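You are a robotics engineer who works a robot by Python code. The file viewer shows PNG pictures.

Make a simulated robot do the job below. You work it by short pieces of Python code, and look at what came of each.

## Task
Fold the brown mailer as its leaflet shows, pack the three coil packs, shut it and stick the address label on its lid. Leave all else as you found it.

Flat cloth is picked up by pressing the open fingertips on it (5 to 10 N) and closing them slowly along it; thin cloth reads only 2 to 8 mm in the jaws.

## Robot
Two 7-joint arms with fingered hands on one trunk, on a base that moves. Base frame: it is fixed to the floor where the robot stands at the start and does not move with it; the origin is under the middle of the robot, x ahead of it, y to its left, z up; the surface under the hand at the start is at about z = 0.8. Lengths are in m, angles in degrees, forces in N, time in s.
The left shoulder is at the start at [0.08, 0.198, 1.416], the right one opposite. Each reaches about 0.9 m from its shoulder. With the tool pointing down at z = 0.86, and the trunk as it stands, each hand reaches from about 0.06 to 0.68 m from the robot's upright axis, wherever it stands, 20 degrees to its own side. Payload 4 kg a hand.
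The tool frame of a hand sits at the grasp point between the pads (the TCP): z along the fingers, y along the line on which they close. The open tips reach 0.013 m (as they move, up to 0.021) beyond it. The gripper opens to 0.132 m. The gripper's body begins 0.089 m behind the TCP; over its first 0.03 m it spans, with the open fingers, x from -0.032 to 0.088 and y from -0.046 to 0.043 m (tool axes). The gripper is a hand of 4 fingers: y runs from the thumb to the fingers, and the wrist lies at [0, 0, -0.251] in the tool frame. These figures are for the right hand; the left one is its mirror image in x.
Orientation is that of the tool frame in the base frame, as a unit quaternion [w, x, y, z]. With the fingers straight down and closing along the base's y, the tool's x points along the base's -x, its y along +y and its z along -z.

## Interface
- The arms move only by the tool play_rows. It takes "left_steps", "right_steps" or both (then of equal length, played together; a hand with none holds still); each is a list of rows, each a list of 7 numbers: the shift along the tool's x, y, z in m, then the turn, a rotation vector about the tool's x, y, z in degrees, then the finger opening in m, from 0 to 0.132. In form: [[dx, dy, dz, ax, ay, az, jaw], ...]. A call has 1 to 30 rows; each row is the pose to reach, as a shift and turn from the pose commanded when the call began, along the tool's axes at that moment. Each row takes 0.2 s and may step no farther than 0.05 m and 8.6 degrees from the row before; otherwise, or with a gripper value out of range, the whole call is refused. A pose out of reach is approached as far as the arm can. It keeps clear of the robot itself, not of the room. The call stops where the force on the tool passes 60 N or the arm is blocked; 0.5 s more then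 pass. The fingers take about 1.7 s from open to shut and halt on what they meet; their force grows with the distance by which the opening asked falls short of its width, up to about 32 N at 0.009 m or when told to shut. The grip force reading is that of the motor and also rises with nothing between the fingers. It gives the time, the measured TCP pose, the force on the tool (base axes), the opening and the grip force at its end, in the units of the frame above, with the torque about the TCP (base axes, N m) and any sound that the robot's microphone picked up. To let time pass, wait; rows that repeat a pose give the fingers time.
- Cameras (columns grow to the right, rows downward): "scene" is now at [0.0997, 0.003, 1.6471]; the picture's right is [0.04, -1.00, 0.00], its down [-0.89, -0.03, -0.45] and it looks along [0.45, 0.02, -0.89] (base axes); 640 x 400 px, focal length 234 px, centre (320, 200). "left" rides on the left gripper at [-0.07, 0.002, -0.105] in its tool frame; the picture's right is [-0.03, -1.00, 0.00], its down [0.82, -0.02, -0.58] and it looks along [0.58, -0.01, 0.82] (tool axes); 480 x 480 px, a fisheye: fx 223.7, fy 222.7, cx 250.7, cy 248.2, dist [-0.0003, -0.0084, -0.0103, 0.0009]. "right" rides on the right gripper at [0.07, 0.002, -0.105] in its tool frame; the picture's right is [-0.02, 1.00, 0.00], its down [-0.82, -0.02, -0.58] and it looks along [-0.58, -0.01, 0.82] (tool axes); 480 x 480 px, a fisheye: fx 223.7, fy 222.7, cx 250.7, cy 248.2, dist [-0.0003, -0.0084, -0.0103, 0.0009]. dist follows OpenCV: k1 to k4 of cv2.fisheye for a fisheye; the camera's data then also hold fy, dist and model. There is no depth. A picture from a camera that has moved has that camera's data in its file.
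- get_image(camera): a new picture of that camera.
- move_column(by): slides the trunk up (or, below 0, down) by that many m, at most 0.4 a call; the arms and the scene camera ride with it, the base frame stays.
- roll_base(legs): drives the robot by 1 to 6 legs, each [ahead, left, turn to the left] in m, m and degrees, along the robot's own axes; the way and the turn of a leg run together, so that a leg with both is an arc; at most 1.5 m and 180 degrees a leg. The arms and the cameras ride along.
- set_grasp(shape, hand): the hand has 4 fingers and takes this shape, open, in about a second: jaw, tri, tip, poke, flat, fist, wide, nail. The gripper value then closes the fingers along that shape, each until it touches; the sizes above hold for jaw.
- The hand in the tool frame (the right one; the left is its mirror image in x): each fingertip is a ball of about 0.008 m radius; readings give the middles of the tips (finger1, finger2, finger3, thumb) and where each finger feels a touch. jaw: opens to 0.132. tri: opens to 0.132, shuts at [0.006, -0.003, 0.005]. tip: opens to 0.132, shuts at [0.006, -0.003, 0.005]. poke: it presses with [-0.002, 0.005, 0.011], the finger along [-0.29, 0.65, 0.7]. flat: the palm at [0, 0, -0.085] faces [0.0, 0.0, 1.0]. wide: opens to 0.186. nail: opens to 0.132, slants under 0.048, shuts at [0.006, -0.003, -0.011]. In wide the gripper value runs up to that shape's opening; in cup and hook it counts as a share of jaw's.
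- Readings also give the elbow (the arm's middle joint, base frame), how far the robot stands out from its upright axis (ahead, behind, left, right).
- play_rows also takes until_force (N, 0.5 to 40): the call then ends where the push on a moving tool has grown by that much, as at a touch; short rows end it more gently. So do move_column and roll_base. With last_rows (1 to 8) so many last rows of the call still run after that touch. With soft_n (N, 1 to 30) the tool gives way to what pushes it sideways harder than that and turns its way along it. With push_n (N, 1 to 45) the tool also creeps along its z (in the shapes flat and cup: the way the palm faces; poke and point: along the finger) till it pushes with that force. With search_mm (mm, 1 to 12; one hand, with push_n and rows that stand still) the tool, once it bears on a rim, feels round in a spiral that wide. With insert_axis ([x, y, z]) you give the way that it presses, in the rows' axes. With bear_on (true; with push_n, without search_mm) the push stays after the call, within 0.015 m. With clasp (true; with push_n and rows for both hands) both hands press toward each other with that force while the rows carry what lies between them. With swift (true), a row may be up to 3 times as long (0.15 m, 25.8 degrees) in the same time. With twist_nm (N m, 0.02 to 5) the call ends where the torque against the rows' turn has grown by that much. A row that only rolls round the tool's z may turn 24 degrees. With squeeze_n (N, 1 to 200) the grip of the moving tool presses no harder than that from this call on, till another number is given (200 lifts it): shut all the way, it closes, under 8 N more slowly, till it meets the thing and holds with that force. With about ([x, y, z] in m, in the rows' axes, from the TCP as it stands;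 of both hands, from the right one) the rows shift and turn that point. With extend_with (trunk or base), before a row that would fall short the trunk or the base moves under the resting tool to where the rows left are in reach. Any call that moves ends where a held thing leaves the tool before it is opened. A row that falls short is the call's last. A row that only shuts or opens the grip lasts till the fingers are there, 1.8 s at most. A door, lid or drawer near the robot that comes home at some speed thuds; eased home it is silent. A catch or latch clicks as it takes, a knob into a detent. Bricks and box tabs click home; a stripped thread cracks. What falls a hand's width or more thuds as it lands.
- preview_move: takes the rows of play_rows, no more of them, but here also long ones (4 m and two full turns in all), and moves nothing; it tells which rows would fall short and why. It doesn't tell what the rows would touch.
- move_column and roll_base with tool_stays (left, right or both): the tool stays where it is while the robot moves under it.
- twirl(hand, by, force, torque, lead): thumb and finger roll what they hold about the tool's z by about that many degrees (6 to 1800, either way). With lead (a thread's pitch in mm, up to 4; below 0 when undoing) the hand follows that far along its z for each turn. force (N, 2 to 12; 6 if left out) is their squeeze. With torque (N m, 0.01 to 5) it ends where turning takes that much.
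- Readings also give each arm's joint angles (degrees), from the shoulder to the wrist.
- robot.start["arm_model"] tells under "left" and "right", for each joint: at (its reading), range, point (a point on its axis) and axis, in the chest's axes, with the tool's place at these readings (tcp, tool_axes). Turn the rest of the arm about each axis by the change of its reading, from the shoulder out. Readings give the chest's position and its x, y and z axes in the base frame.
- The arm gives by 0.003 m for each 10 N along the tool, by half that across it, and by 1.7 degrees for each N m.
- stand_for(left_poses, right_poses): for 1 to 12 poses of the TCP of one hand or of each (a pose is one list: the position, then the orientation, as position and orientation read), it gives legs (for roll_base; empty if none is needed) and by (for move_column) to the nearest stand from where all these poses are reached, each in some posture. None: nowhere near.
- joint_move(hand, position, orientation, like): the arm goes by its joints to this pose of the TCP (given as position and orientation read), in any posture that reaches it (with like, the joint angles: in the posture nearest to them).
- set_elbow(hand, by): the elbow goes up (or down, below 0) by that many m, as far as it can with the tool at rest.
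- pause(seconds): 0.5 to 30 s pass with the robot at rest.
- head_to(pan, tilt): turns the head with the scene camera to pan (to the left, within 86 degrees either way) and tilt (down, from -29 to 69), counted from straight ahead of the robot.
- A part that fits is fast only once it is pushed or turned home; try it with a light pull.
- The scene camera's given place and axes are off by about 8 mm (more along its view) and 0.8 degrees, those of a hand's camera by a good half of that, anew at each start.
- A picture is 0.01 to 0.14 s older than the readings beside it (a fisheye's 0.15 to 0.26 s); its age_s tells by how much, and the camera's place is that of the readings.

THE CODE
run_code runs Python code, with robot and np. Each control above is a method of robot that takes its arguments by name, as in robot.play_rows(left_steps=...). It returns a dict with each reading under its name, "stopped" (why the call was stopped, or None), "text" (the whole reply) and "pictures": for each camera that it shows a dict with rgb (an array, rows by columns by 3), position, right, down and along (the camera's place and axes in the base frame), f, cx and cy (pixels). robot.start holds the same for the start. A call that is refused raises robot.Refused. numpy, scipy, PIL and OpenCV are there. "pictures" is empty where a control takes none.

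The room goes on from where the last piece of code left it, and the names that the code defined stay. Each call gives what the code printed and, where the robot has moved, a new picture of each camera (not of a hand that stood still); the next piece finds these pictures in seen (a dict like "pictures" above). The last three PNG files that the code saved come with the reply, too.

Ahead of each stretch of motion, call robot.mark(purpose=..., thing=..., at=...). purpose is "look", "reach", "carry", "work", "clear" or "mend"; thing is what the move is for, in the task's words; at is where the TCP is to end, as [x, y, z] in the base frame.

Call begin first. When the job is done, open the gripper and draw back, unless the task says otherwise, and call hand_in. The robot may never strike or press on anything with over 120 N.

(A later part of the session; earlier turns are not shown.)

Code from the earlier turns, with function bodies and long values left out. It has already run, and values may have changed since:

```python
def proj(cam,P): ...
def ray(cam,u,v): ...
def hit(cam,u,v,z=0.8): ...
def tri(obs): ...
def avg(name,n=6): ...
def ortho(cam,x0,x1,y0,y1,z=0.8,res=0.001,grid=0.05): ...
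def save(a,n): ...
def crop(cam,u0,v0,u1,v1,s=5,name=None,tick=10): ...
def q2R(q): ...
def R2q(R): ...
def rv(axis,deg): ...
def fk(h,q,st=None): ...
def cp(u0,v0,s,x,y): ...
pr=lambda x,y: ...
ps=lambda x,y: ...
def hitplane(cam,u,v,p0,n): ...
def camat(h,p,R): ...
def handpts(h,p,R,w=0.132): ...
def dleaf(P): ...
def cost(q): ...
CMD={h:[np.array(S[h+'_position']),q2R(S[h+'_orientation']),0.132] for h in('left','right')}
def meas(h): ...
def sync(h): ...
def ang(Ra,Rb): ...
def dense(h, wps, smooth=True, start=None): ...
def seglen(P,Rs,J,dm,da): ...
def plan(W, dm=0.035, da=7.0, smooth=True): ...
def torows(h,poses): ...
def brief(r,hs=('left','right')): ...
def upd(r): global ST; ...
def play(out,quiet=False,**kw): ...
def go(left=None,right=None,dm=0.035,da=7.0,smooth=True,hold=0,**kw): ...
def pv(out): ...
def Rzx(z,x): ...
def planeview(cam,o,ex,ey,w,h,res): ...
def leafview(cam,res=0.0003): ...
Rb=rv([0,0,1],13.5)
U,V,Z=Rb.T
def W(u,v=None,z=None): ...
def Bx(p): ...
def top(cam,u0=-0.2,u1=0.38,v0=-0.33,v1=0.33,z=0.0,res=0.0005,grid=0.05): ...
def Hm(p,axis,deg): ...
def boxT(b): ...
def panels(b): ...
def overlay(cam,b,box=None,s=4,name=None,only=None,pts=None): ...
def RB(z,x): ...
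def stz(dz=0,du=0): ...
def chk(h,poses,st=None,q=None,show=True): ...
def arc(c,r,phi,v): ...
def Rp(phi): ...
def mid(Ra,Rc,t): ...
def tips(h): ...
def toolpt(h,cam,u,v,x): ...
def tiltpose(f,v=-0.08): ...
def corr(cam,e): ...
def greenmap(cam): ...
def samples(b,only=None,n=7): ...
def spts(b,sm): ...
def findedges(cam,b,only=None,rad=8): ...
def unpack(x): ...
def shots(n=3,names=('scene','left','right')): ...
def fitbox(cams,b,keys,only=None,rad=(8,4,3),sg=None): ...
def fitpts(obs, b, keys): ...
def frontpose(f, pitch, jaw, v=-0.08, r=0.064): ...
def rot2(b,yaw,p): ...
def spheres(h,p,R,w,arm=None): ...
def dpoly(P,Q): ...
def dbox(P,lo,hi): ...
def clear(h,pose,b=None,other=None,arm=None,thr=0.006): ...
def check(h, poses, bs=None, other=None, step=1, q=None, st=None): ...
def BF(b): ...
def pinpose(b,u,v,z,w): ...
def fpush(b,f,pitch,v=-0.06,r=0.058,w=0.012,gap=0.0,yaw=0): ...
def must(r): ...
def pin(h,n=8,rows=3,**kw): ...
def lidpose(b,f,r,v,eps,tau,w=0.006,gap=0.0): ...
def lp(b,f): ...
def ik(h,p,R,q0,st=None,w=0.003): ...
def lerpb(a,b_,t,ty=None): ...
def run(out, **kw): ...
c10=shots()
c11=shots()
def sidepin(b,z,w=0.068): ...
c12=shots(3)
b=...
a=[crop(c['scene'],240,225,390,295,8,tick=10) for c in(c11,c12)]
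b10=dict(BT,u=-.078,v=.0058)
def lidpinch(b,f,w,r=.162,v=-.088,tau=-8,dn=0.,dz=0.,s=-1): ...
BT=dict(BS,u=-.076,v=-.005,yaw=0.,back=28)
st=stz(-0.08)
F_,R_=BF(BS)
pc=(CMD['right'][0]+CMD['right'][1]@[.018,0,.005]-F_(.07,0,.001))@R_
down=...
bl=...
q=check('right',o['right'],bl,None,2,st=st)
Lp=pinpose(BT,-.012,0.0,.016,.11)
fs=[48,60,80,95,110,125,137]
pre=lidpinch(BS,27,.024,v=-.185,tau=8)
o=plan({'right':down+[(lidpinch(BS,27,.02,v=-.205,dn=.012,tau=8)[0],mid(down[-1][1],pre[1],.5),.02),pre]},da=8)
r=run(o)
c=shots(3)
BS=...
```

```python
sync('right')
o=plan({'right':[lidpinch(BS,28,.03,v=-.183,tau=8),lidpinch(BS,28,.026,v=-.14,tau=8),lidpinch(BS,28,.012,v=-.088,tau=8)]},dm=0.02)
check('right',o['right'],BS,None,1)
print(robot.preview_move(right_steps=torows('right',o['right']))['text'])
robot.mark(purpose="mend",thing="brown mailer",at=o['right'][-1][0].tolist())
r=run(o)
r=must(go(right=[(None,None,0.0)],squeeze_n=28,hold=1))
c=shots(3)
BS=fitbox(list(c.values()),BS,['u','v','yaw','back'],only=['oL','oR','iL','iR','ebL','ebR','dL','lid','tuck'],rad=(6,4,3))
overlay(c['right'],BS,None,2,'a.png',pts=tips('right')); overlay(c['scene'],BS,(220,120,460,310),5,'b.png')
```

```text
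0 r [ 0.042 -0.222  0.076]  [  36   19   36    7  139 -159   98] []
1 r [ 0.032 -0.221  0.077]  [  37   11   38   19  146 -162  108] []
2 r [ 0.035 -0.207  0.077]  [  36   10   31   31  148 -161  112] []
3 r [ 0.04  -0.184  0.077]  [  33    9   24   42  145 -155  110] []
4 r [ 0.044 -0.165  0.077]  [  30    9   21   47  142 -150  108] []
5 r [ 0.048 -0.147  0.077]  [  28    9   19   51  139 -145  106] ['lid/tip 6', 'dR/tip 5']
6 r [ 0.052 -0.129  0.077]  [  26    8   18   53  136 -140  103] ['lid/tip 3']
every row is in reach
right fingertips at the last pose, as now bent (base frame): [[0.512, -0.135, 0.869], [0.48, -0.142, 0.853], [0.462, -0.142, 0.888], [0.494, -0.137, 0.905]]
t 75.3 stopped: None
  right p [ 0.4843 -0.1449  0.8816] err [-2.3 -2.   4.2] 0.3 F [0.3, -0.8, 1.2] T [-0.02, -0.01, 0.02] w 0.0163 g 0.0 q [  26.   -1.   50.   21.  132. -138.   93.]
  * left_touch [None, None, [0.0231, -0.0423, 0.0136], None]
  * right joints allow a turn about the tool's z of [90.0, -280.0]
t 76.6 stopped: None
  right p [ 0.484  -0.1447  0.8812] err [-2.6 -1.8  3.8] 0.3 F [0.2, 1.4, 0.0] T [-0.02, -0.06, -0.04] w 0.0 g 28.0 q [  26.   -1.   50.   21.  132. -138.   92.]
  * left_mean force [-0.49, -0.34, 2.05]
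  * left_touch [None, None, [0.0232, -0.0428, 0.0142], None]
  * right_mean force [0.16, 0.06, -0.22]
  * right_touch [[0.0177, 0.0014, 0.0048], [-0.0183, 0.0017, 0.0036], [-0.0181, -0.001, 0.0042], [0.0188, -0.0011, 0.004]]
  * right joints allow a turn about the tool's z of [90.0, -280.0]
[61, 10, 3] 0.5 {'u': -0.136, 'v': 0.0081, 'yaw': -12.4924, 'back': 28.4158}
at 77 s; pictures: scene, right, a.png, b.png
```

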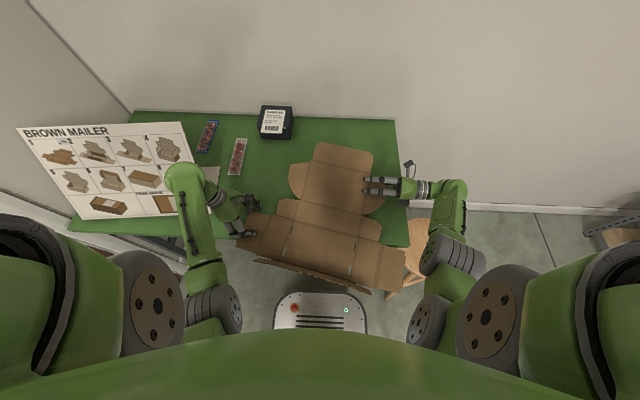

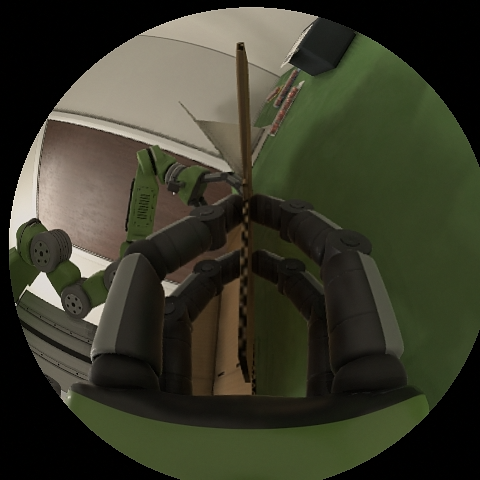

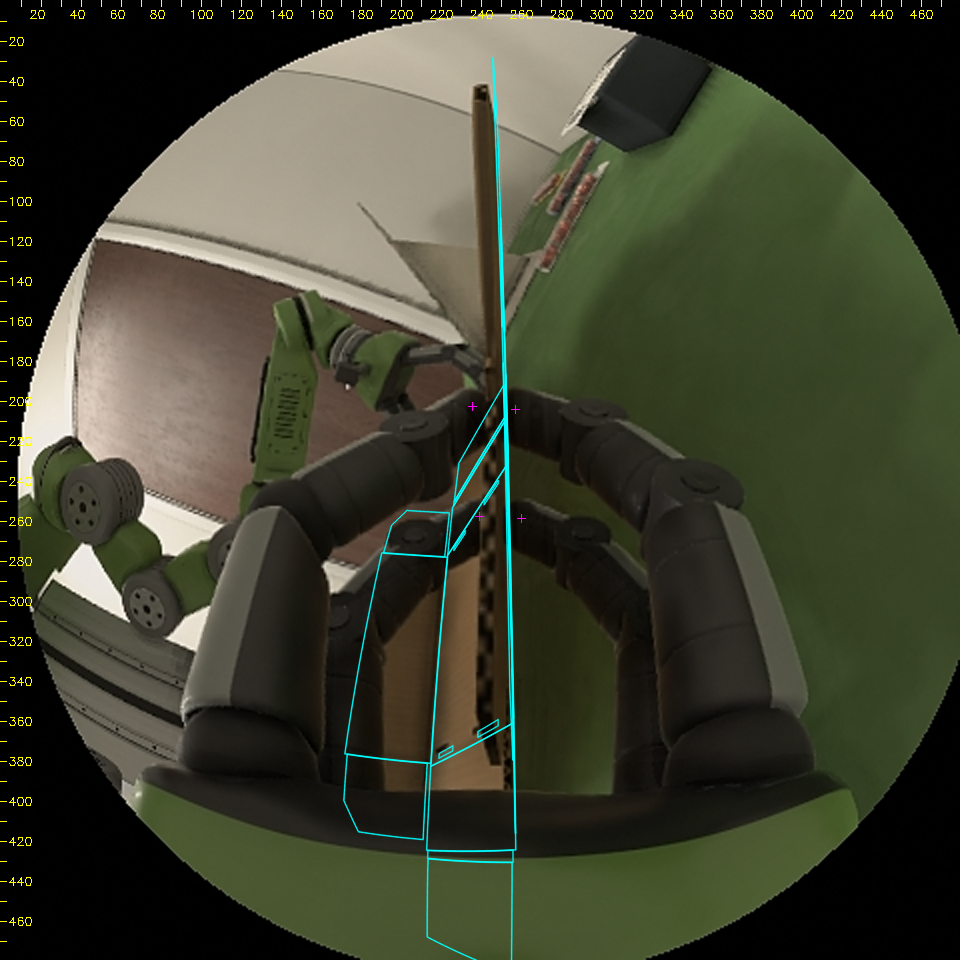

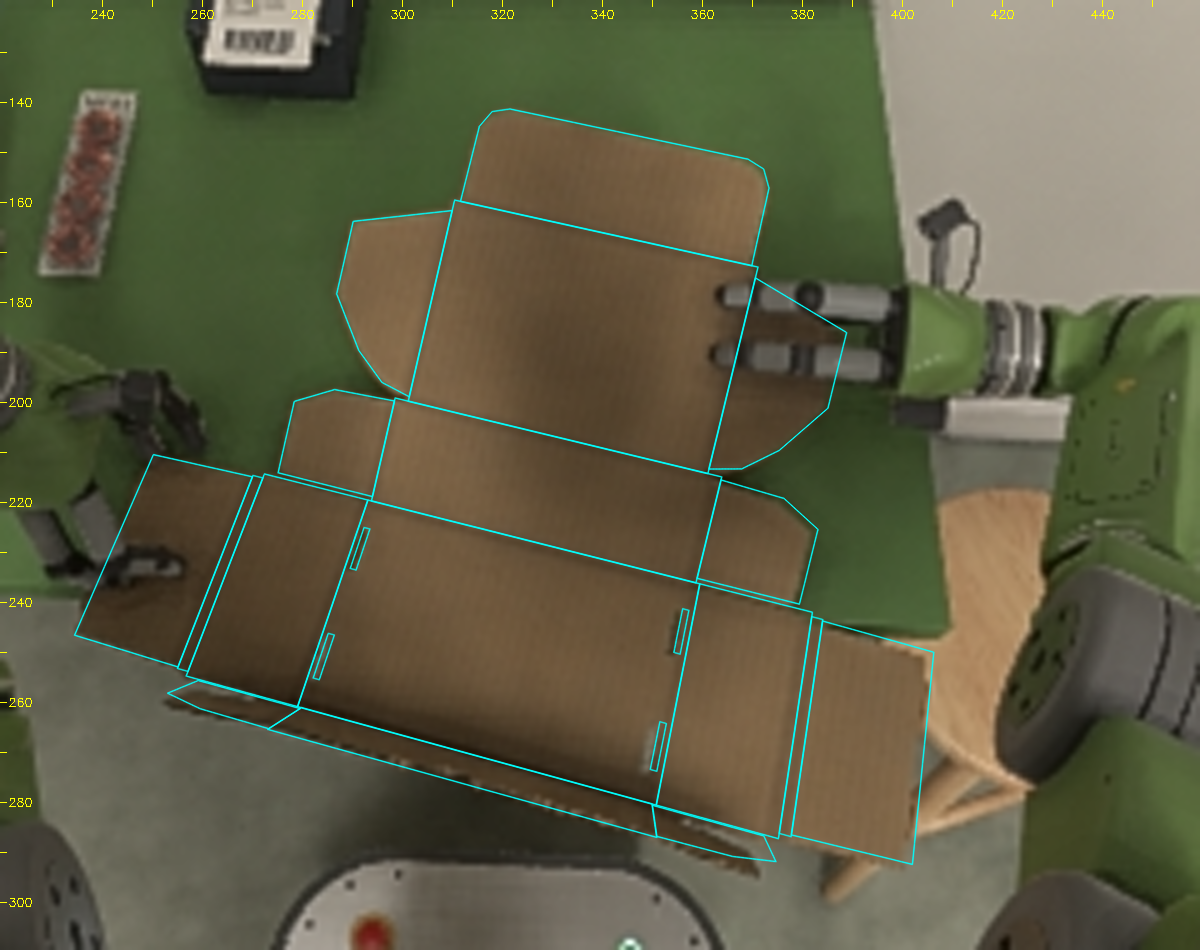

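```python
sync('right'); sync('left')
def lidT(b,f,dz=0.): return boxT(dict(b,z=.001+dz))@Hm([.07,0,0],[0,-1,0],f)
def T4(p,R): T=np.eye(4); T[:3,:3]=R; T[:3,3]=p; return T
G=np.linalg.inv(lidT(BS,29.3))@T4(*meas('right')); print(G)
def held(b,f,dz=0.,w=0.): T=lidT(b,f,dz)@G; return (T[:3,3],T[:3,:3],w)
BT=dict(BS,u=-.074,v=0.0,yaw=0.,back=45)
Rw=[held(BS,29.3,.003),held(lerpb(BS,BT,.3),30,.007),held(lerpb(BS,BT,.65),35,.005),held(lerpb(BS,BT,.92),41,.001),held(BT,45,0)]
Lp=pinpose(BT,-.012,0.0,.02,.11); pl,Rl,_=CMD['left']
Lw=[(pl+Z*.02,Rl,.075),(W(-.06,.20,.07),mid(Rl,Lp[1],.25),.085),(W(-.07,.11,.075),mid(Rl,Lp[1],.65),.10),(W(-.078,.02,.05),Lp[1],.11),Lp]
o=plan({'left':Lw,'right':Rw},dm=.025,da=7)
n=len(o['left']); bl=[]
for p,R,j in o['right']:
    T=T4(p,R)@np.linalg.inv(G); hp=Bx(T[:3,:3]@[.07,0,0]+T[:3,3]); Rr_=Rb.T@T[:3,:3]; yaw=np.degrees(np.arctan2(-Rr_[0,1],Rr_[1,1])); a=np.radians(yaw)
    bl.append(dict(BS,u=hp[0]-.07*np.cos(a),v=hp[1]-.07*np.sin(a),yaw=yaw,back=np.degrees(np.arcsin(Rr_[2,0]))))
check('left',o['left'],bl,o['right'],2); check('right',o['right'],None,None,3)
print(robot.preview_move(**{h+'_steps':torows(h,o[h]) for h in o})['text'])
```

```text
[[ 0.9902 -0.0266 -0.1374  0.2321]
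 [ 0.1375  0.0021  0.9905 -0.0945]
 [-0.026  -0.9996  0.0057  0.001 ]
 [ 0.      0.      0.      1.    ]]
0 l [-0.061  0.233  0.045]  [  23  -37   70   73   83 -151   46] []
2 l [-0.06   0.216  0.065]  [  17  -36   69   78   93 -164   50] []
4 l [-0.061  0.19   0.071]  [  10  -38   71   78   90 -164   43] []
6 l [-0.064  0.158  0.074]  [   2  -38   70   81   87 -164   37] []
8 l [-0.069  0.122  0.075]  [  -8  -37   67   84   84 -164   32] []
10 l [-0.072  0.085  0.073]  [ -17  -34   63   87   81 -164   27] []
12 l [-0.074  0.045  0.062]  [ -27  -27   53   91   77 -164   22] []
14 l [-0.08   0.012  0.042]  [ -34  -18   39   97   72 -161   16] []
15 l [-0.086 -0.     0.02 ]  [ -37  -15   31   99   65 -154   12] ['base/tip 3']
0 r [ 0.05  -0.13   0.085]  [  26    0   40   35  134 -140   99] []
3 r [ 0.074 -0.12   0.09 ]  [  23   13   20   45  136 -141  102] []
6 r [ 0.089 -0.113  0.095]  [  21   20   14   44  136 -141  100] []
9 r [ 0.1   -0.106  0.1  ]  [  19   25   11   41  136 -142   96] []
12 r [ 0.109 -0.1    0.105]  [  18   30    9   38  135 -142   92] []
15 r [ 0.11  -0.095  0.116]  [  17   29   10   39  137 -144   89] []
every row is in reach
left fingertips at the last pose, as now bent (base frame): [[0.313, -0.096, 0.815], [0.349, -0.087, 0.816], [0.329, -0.006, 0.816], [0.294, -0.014, 0.815]]
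right fingertips at the last pose, as now bent (base frame): [[0.552, -0.085, 0.922], [0.529, -0.096, 0.896], [0.521, -0.099, 0.906], [0.545, -0.087, 0.931]]
at 77 s; pictures: scene
```

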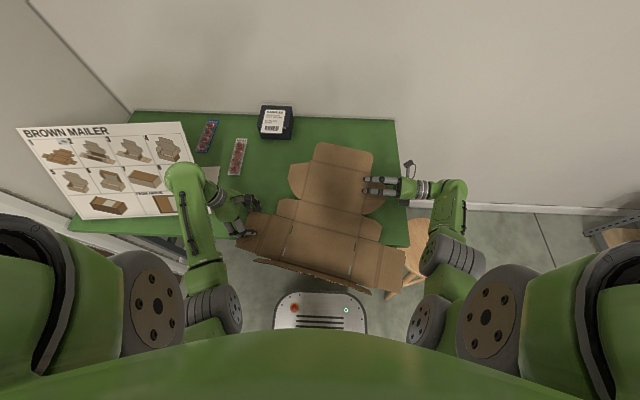

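```python
Lp=pinpose(BT,-.012,0.0,.028,.11)
Lw=[(pl+Z*.018,Rl,.075),(W(-.066,.215,.048),mid(Rl,Lp[1],.25),.085),(W(-.074,.12,.048),mid(Rl,Lp[1],.7),.10),(W(-.082,.03,.04),Lp[1],.11),Lp]
o=plan({'left':Lw,'right':Rw},dm=.025,da=7)
def fromheld(ps):
    T=T4(ps[0],ps[1])@np.linalg.inv(G); hp=Bx(T[:3,:3]@[.07,0,0]+T[:3,3]); Rr_=Rb.T@T[:3,:3]; a=np.arctan2(-Rr_[0,1],Rr_[1,1])
    return dict(BS,u=hp[0]-.07*np.cos(a),v=hp[1]-.07*np.sin(a),yaw=np.degrees(a),back=np.degrees(np.arctan2(Rr_[2,0],Rr_[2,2])))
check('left',o['left'],[fromheld(p) for p in o['right']],o['right'],2)
robot.mark(purpose="mend",thing="brown mailer",at=Rw[-1][0].tolist())
r=run(o)
c=shots(3)
BS=fitbox(list(c.values()),BT,['u','v','yaw','back','lid'],only=['oL','oR','iL','iR','ebL','ebR','dL','lid','tuck'],rad=(10,6,4,3))
overlay(c['right'],BS,None,2,'a.png'); overlay(c['scene'],BS,(220,120,460,310),5,'b.png'); overlay(c['left'],BS,None,2,'c.png')
```

```text
0 l [-0.061  0.233  0.042]  [  23  -37   69   73   83 -150   45] []
2 l [-0.064  0.224  0.047]  [  19  -33   62   81   91 -162   46] []
4 l [-0.067  0.208  0.048]  [  14  -34   61   83   90 -164   39] []
6 l [-0.07   0.181  0.048]  [   6  -34   58   87   87 -164   33] []
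8 l [-0.072  0.147  0.048]  [  -3  -32   54   92   84 -164   28] []
10 l [-0.075  0.11   0.048]  [ -13  -29   50   95   81 -164   23] []
12 l [-0.078  0.067  0.045]  [ -24  -24   43   98   77 -164   20] []
14 l [-0.083  0.022  0.038]  [ -33  -18   36  100   72 -162   15] []
15 l [-0.086 -0.     0.028]  [ -37  -15   32   99   68 -157   15] []
!! stopped in row 6 (left hand): the arm was blocked (arm near the robot's body); the commanded pose is now the measured one
t 78.2 stopped: stopped in row 6 (left hand): the arm was blocked (arm near the robot's body); the commanded pose is now the measured one
  left p [0.2907 0.1634 0.8482] err [0. 0. 0.] 0.0 F [-0.2, 0.1, -0.4] T [-0.01, -0.01, 0.01] w 0.0867 g 0.1 q [  16.  -42.   75.   72.   78. -150.   29.]
  right p [ 0.5078 -0.1278  0.89  ] err [0. 0. 0.] 0.0 F [-0.5, -0.4, -0.3] T [-0.01, -0.06, -0.01] w 0.0 g 28.2 q [  23.    9.   43.   17.  131. -138.   91.]
  * right_touch [[0.0179, 0.0018, 0.005], [-0.0175, 0.002, 0.0037], [-0.0178, -0.0009, 0.0037], [0.0189, -0.0014, 0.0043]]
  * left joints allow a turn about the tool's z of [210.0, 0.0]
  * right joints allow a turn about the tool's z of [80.0, -270.0]
  * stops so far 1
  * stopped in row 6 (left hand) the arm was blocked (arm near the robot's body); the commanded pose is now the measured one
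Traceback (most recent call last):
  File "code49", line 10, in <module>
    r=run(o)
  File "code40", line 11, in run
    if 'held thing' not in r['stopped']: brief(r,list(out)); raise RuntimeError(r['stopped'])
                                                             ^^^^^^^^^^^^^^^^^^^^^^^^^^^^^^^^
RuntimeError: stopped in row 6 (left hand): the arm was blocked (arm near the robot's body); the commanded pose is now the measured one
at 78 s; pictures: scene, right, left
```

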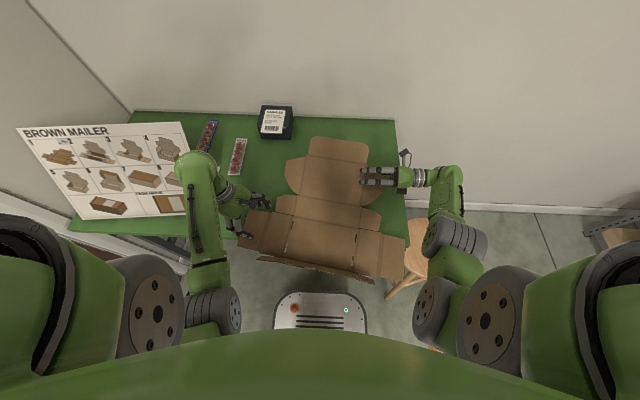

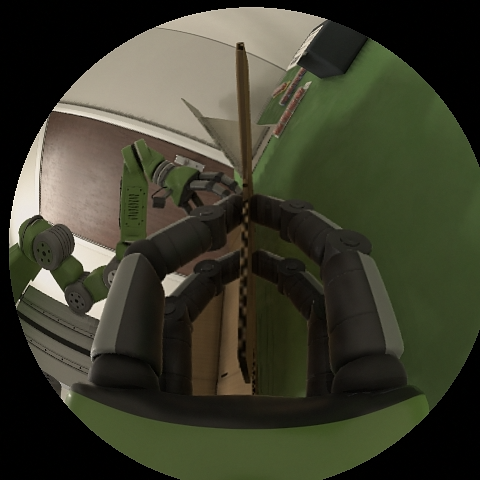

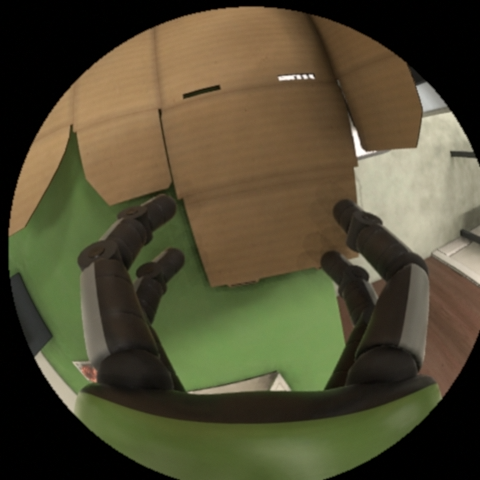

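```python
sync('left'); sync('right'); b0=fromheld(CMD['right']); print({k:round(float(b0[k]),4) for k in('u','v','yaw','back')})
def earpose(b,s,vt,w,z=.036,pitch=22,u=0.):
    F,R0=BF(b); p=np.radians(pitch); R=R0@Rzx([0,-s*np.cos(p),-np.sin(p)],[0,0,-s])
    return (F(u,s*vt,z)-R@np.array([0,0,.005]),R,w)
Le=earpose(BT,1,.225,.132,z=.05,pitch=30)
Rw=[held(lerpb(b0,BT,.5),35,.005),held(lerpb(b0,BT,.88),41,.001),held(BT,48,0),held(BT,56,-.0005),held(BT,65,-.001)]
o=plan({'left':[Le],'right':Rw},dm=.02,da=6)
check('left',o['left'],[fromheld(p) for p in o['right']],None,3); check('left',[Le]*3,[dict(BT,back=f) for f in(100,120,138)])
t=robot.preview_move(**{h+'_steps':torows(h,o[h]) for h in o})['text']; print(t)
if t.startswith('every row'):
    r=run(o)
    c=shots(3)
    BS=fitbox(list(c.values()),dict(BT,back=65),['u','v','yaw','back','lid'],only=['oL','oR','iL','iR','ebL','ebR','dL','lid','tuck'],rad=(10,6,4,3))
    overlay(c['right'],BS,None,2,'a.png'); overlay(c['scene'],BS,(220,120,460,310),5,'b.png'); overlay(c['left'],BS,None,2,'c.png')
```

```text
{'u': -0.116, 'v': 0.0064, 'yaw': -8.7838, 'back': 30.2861}
0 l [-0.068  0.217  0.049]  [  20  -38   72   70   88 -156   34] []
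3 l [-0.07   0.222  0.05 ]  [  31  -34   75   56  108 -164   42] []
6 l [-0.073  0.228  0.052]  [  39  -30   81   32  118 -164   41] []
7 l [-0.074  0.229  0.052]  [  42  -27   82   24  121 -164   40] []
0 l [-0.074  0.229  0.052]  [  42  -27   83   23  120 -163   39] []
1 l [-0.074  0.229  0.052]  [  42  -27   82   24  121 -164   40] []
2 l [-0.074  0.229  0.052]  [  42  -27   82   24  121 -164   40] []
every row is in reach
left fingertips at the last pose, as now bent (base frame): [[0.334, 0.176, 0.866], [0.33, 0.192, 0.835], [0.229, 0.169, 0.835], [0.232, 0.151, 0.866]]
right fingertips at the last pose, as now bent (base frame): [[0.501, -0.099, 0.96], [0.487, -0.107, 0.928], [0.477, -0.11, 0.933], [0.491, -0.101, 0.967]]
t 80.4 stopped: None
  left p [0.2809 0.1776 0.853 ] err [0.8 1.9 0.5] 0.4 F [0.3, -0.3, 0.5] T [-0.01, -0.02, -0.01] w 0.1318 g 0.1 q [  42.  -28.   87.   18.  115. -158.   32.]
  right p [ 0.4921 -0.1068  0.9474] err [2.6 0.3 0.1] 0.7 F [-0.1, 0.6, 0.1] T [-0.09, 0.2, -0.02] w 0.0 g 28.4 q [  19.    1.   49.   36.  139. -146.   78.]
  * right_touch [[0.0195, 0.0019, 0.0047], [-0.018, 0.0011, 0.0045], [-0.0188, -0.0024, 0.0042], [0.019, -0.0008, 0.0042]]
  * left joints allow a turn about the tool's z of [210.0, -150.0]
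  * right joints allow a turn about the tool's z of [110.0, -260.0]
  * stops so far 1
[64, 21, 0] 0.5 {'u': -0.0836, 'v': 0.0001, 'yaw': -0.6513, 'back': 59.5621, 'lid': 0.413}
at 80 s; pictures: scene, right, left, a.png, b.png, c.png
```

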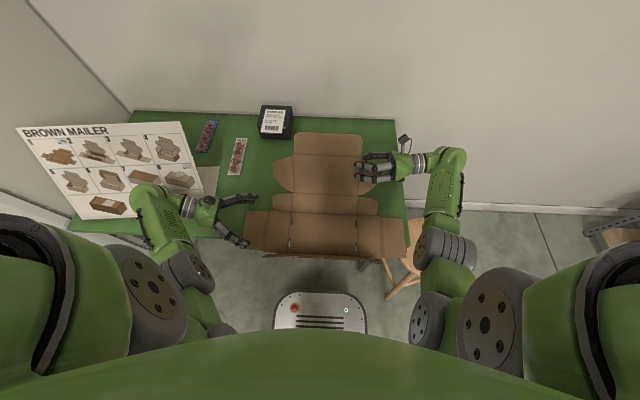

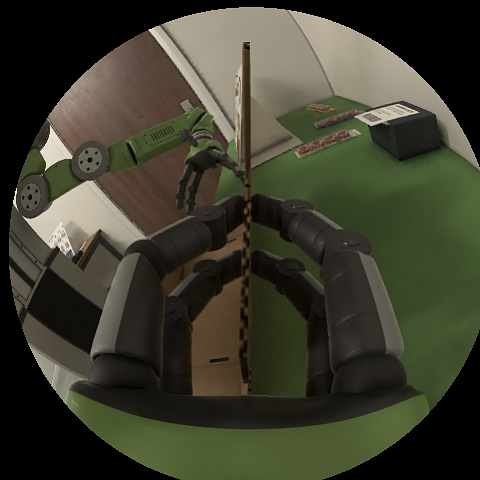

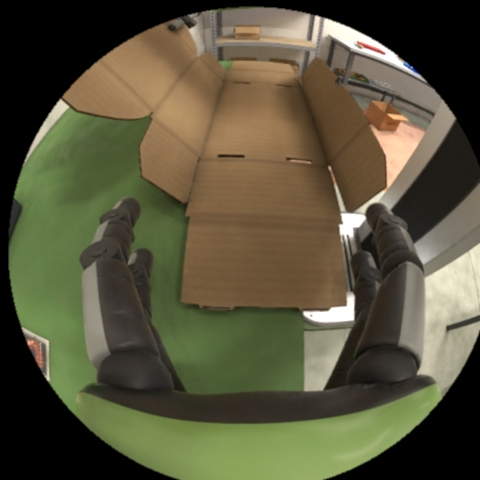

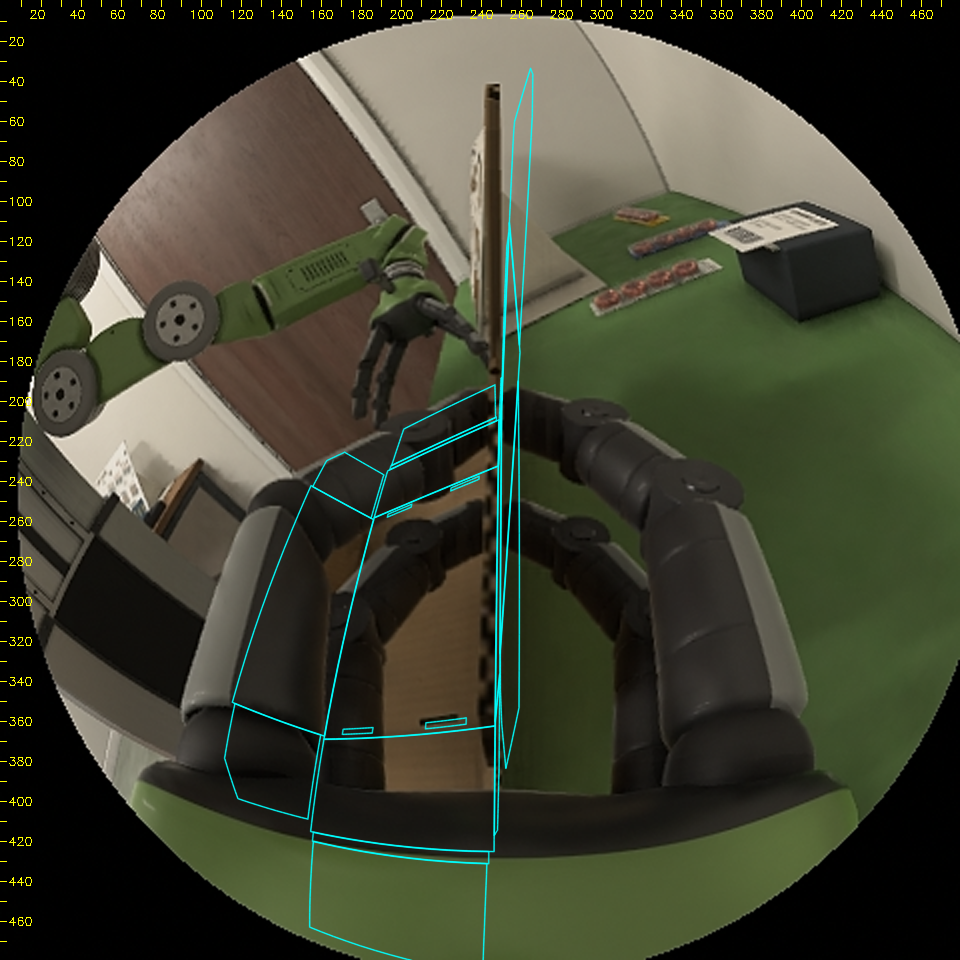

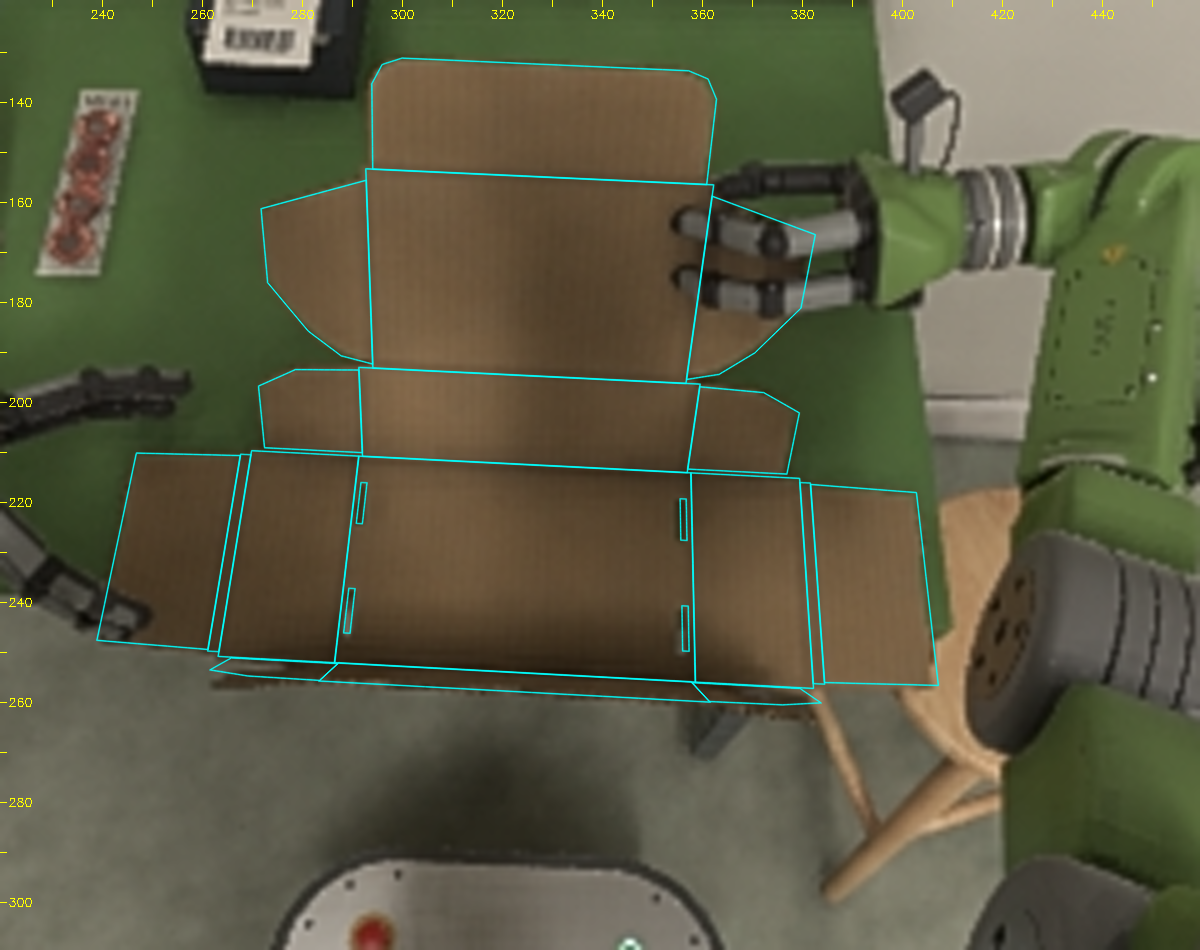

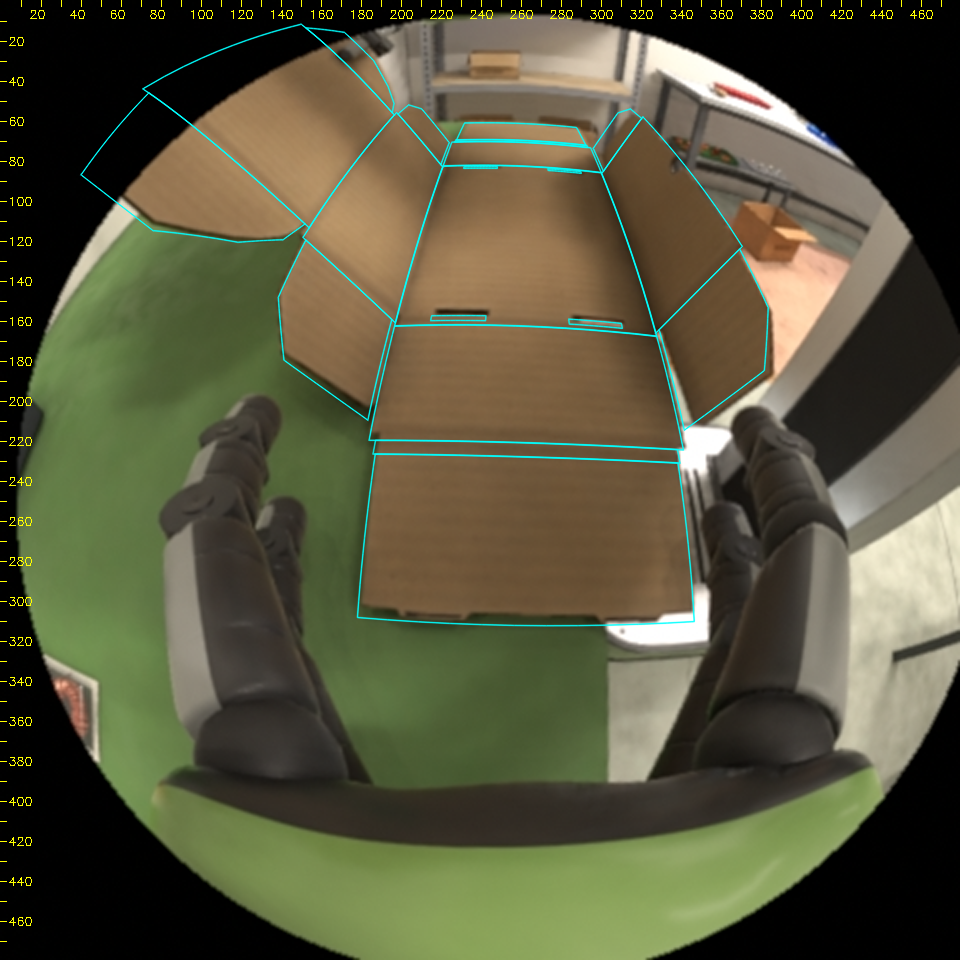

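```python
def held2(b,f,lead,dz,w=0.):
    p,R,_=held(b,f,dz,w); c=p+R@[0,0,.005]; Q=rv(-V,lead); return (c+Q@(p-c),Q@R,w)
ps_=[held2(BT,f,np.interp(f,[65,80],[0,4.5]),np.interp(f,[65,80],[-.001,-.003])) for f in np.arange(68,101,4.0)]
ps2=[held2(BT,f,np.interp(f,[100,137],[4.5,3]),np.interp(f,[100,137],[-.003,-.001])) for f in np.linspace(100,137,9)[1:]]
check('right',ps_+ps2,[fromheld(p) for p in ps_+ps2],CMD['left'],3)
t=robot.preview_move(right_steps=torows('right',ps_+ps2))['text']; print(t)
robot.mark(purpose="work",thing="brown mailer",at=ps2[-1][0].tolist())
r=run({'right':ps_})
c=shots(3)
b=fitbox([c['left'],c['scene']],dict(BT,back=100),['u','v','yaw','tilt'],only=['oL','oR','iL','iR'],rad=(8,6,4,3))
overlay(c['scene'],b,(220,120,460,310),5,'b.png'); overlay(c['left'],b,(60,0,420,330),3,'c.png')
```

```text
0 r [ 0.056 -0.095  0.15 ]  [  20    1   41   48  142 -147   80] ['lid/tip -3', 'dR/tip 1']
3 r [ 0.023 -0.095  0.158]  [  21   -3   30   70  146 -149   73] ['lid/tip -3', 'dR/tip 1']
6 r [-0.011 -0.095  0.16 ]  [  24  -10   30   80  149 -151   66] ['lid/tip -3', 'dR/tip 0']
9 r [-0.046 -0.095  0.155]  [  27  -17   30   86  152 -155   55] ['lid/tip -3', 'dR/tip 1']
12 r [-0.082 -0.095  0.141]  [  31  -24   31   90  156 -160   44] ['lid/tip -4', 'dR/tip 1']
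15 r [-0.114 -0.095  0.119]  [  35  -46   62   66  154 -164   18] ['lid/tip -5', 'dR/tip -0']
16 r [-0.123 -0.095  0.11 ]  [  36  -51   71   57  151 -164    8] ['lid/tip -6', 'dR/tip -0']
right hand would fall short: row 16, 17 (row 16: the arm would meet the robot's body; short by 0.011 m and 4.0 degrees; the last pose is in reach with the trunk moved by 0.05 m; with extend_with the robot looks for a place from which the rows are in reach)
right fingertips at the last pose, as now bent (base frame): [[0.298, -0.146, 0.927], [0.325, -0.146, 0.903], [0.317, -0.148, 0.894], [0.29, -0.149, 0.919]]
t 82.6 stopped: None
  right p [ 0.397  -0.1298  0.9638] err [ 1.6 -0.1  6.4] 0.8 F [1.7, 1.9, 12.5] T [-0.01, -0.2, -0.07] w 0.0001 g 28.3 q [  26.  -28.   58.   63.  146. -151.   50.]
  * right_touch [[0.0173, 0.0018, 0.0047], [-0.018, 0.0015, 0.0042], [-0.0179, -0.0013, 0.0041], [0.0193, 0.0, 0.0039]]
  * right joints allow a turn about the tool's z of [140.0, -230.0]
  * stops so far 1
[11, 14] 0.3 {'u': -0.0841, 'v': -0.0001, 'yaw': -1.2383, 'tilt': -2.6741}
at 83 s; pictures: scene, right, b.png, c.png
```

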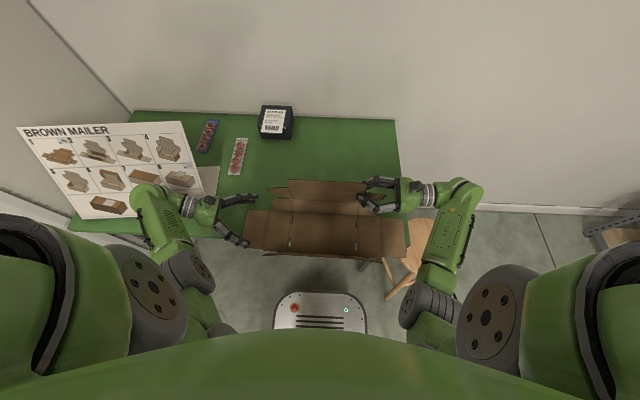

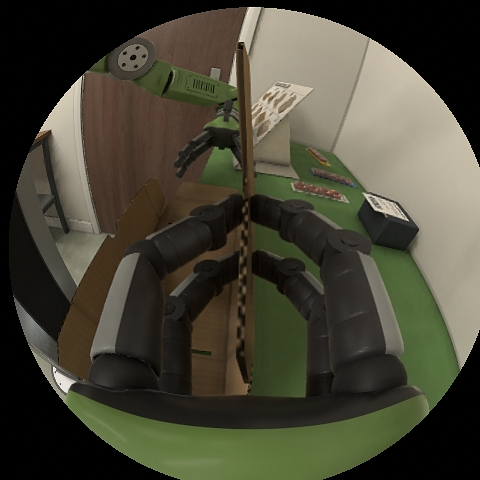

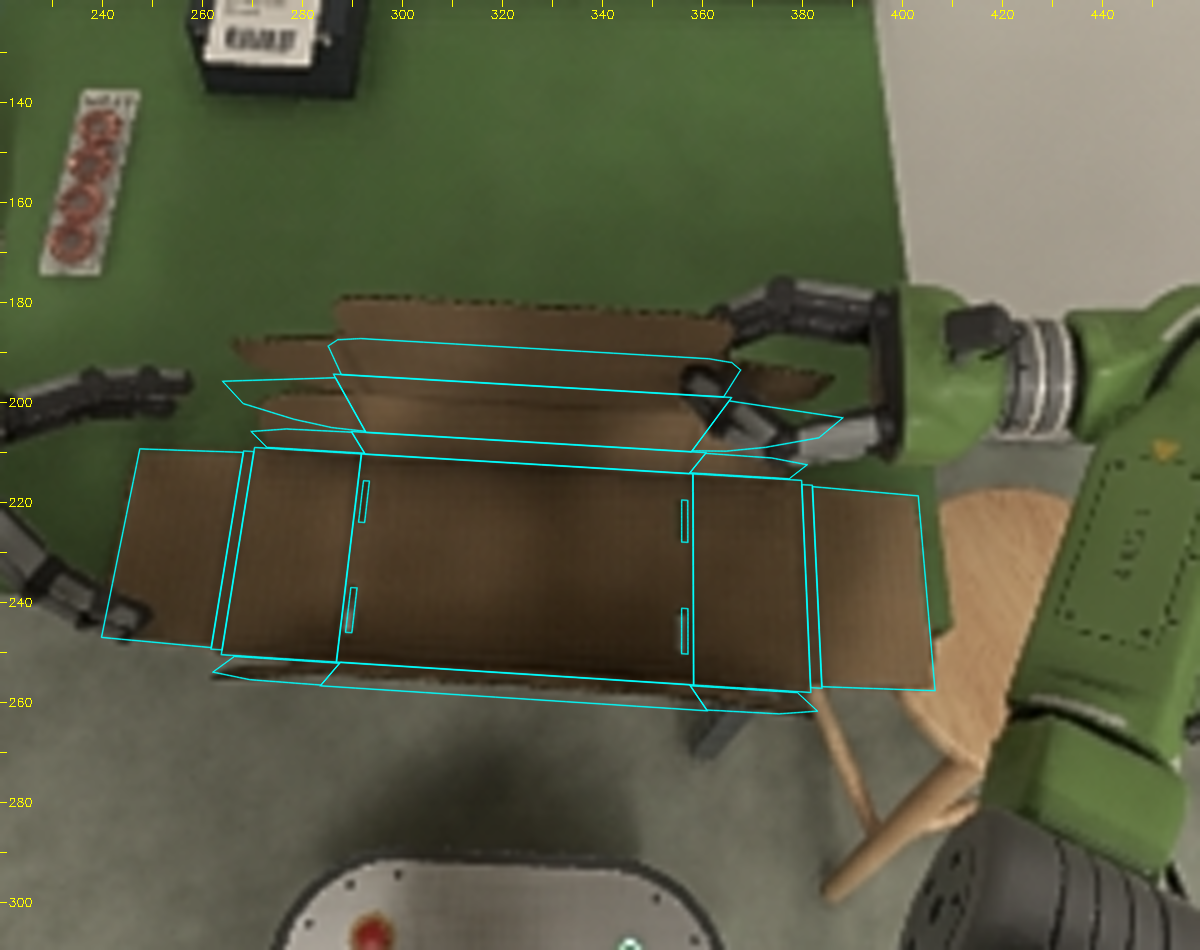

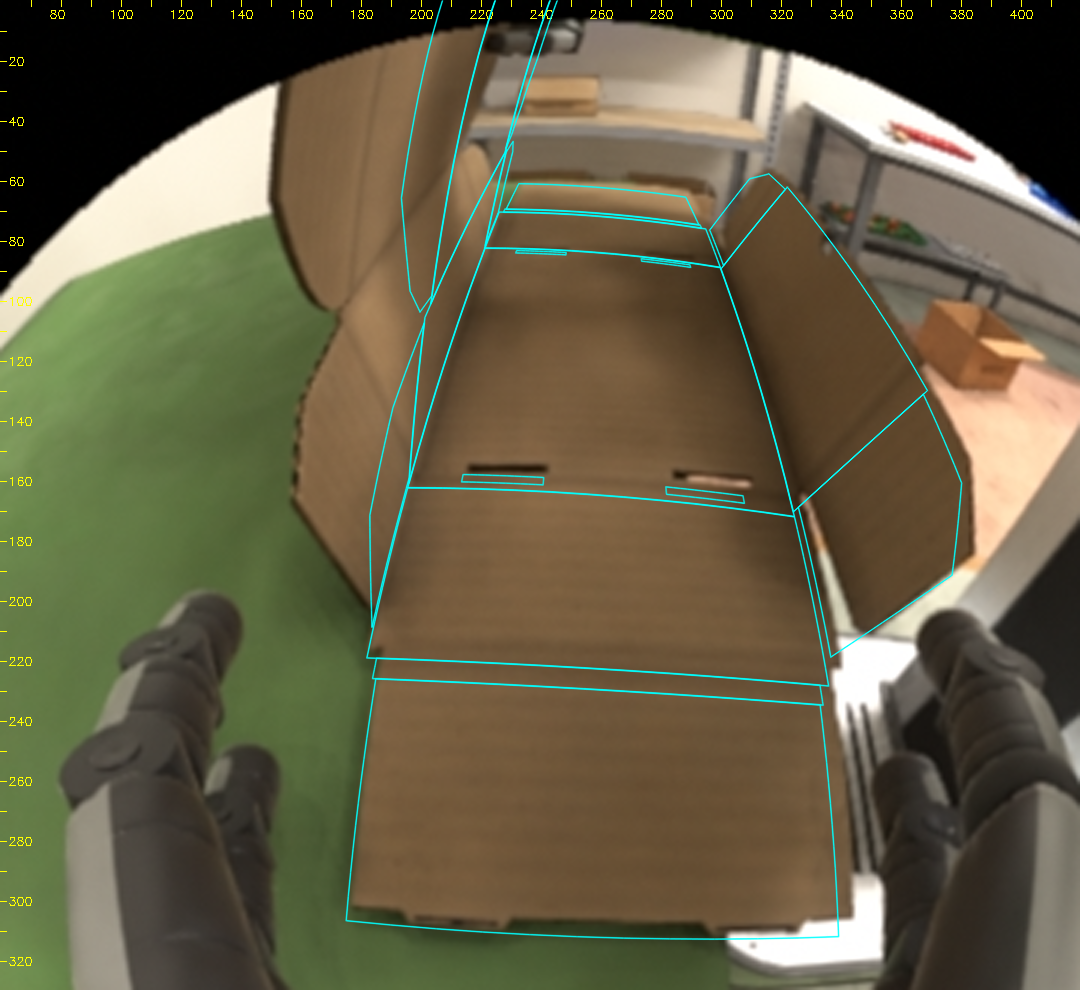

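```python
c13=c; Lc_,Sc_=c['left'],c['scene']
def cl(x,y): return (60+x/3-.5,y/3-.5)
def cs(x,y): return (220+x/5-.5,120+y/5-.5)
obs=[(Lc_,'ebL',2,*cl(291,499)),(Lc_,'ebL',1,*cl(369,611)),(Lc_,'ebL',3,*cl(305,372)),(Lc_,'dL',0,*cl(338,312)),(Lc_,'iL',1,*cl(853,917)),(Lc_,'iL',2,*cl(352,908)),(Lc_,'slotL1',1,*cl(468,466)),(Lc_,'slotL0',0,*cl(751,478)),
 (Sc_,'dL',4,*cs(232,341)),(Sc_,'dR',4,*cs(832,376)),(Sc_,'iR',1,*cs(936,690)),(Sc_,'iR',2,*cs(918,497)),(Sc_,'iL',2,*cs(137,450))]
b=fitpts(obs,dict(BT,u=-.084,back=80,lid=20),['u','v','yaw','z','back','lid'])
overlay(c['scene'],b,(220,120,460,310),5,'b.png'); overlay(c['left'],b,(60,0,420,330),3,'c.png'); overlay(c['right'],b,None,2,'a.png',pts=tips('right'))
p,R=meas('right'); print(Bx(p+R@[0,0,.005]))
```

```text
[ 0.9  0.6  0.9  0.6 -2.3  8.9  2.3 -7.2  1.   0.5 -1.2 -0.5 -0.5 -1.7 -0.3 -1.4  0.5 -0.1  2.9  0.   1.8 -0.1  1.3 -0.2  1.  -0.3] {'u': -0.0855, 'v': -0.0031, 'yaw': -1.2462, 'z': 0.0049, 'back': 79.0488, 'lid': 25.7884}
[-0.0315 -0.0901  0.1632]
at 83 s; pictures: b.png, c.png, a.png
```

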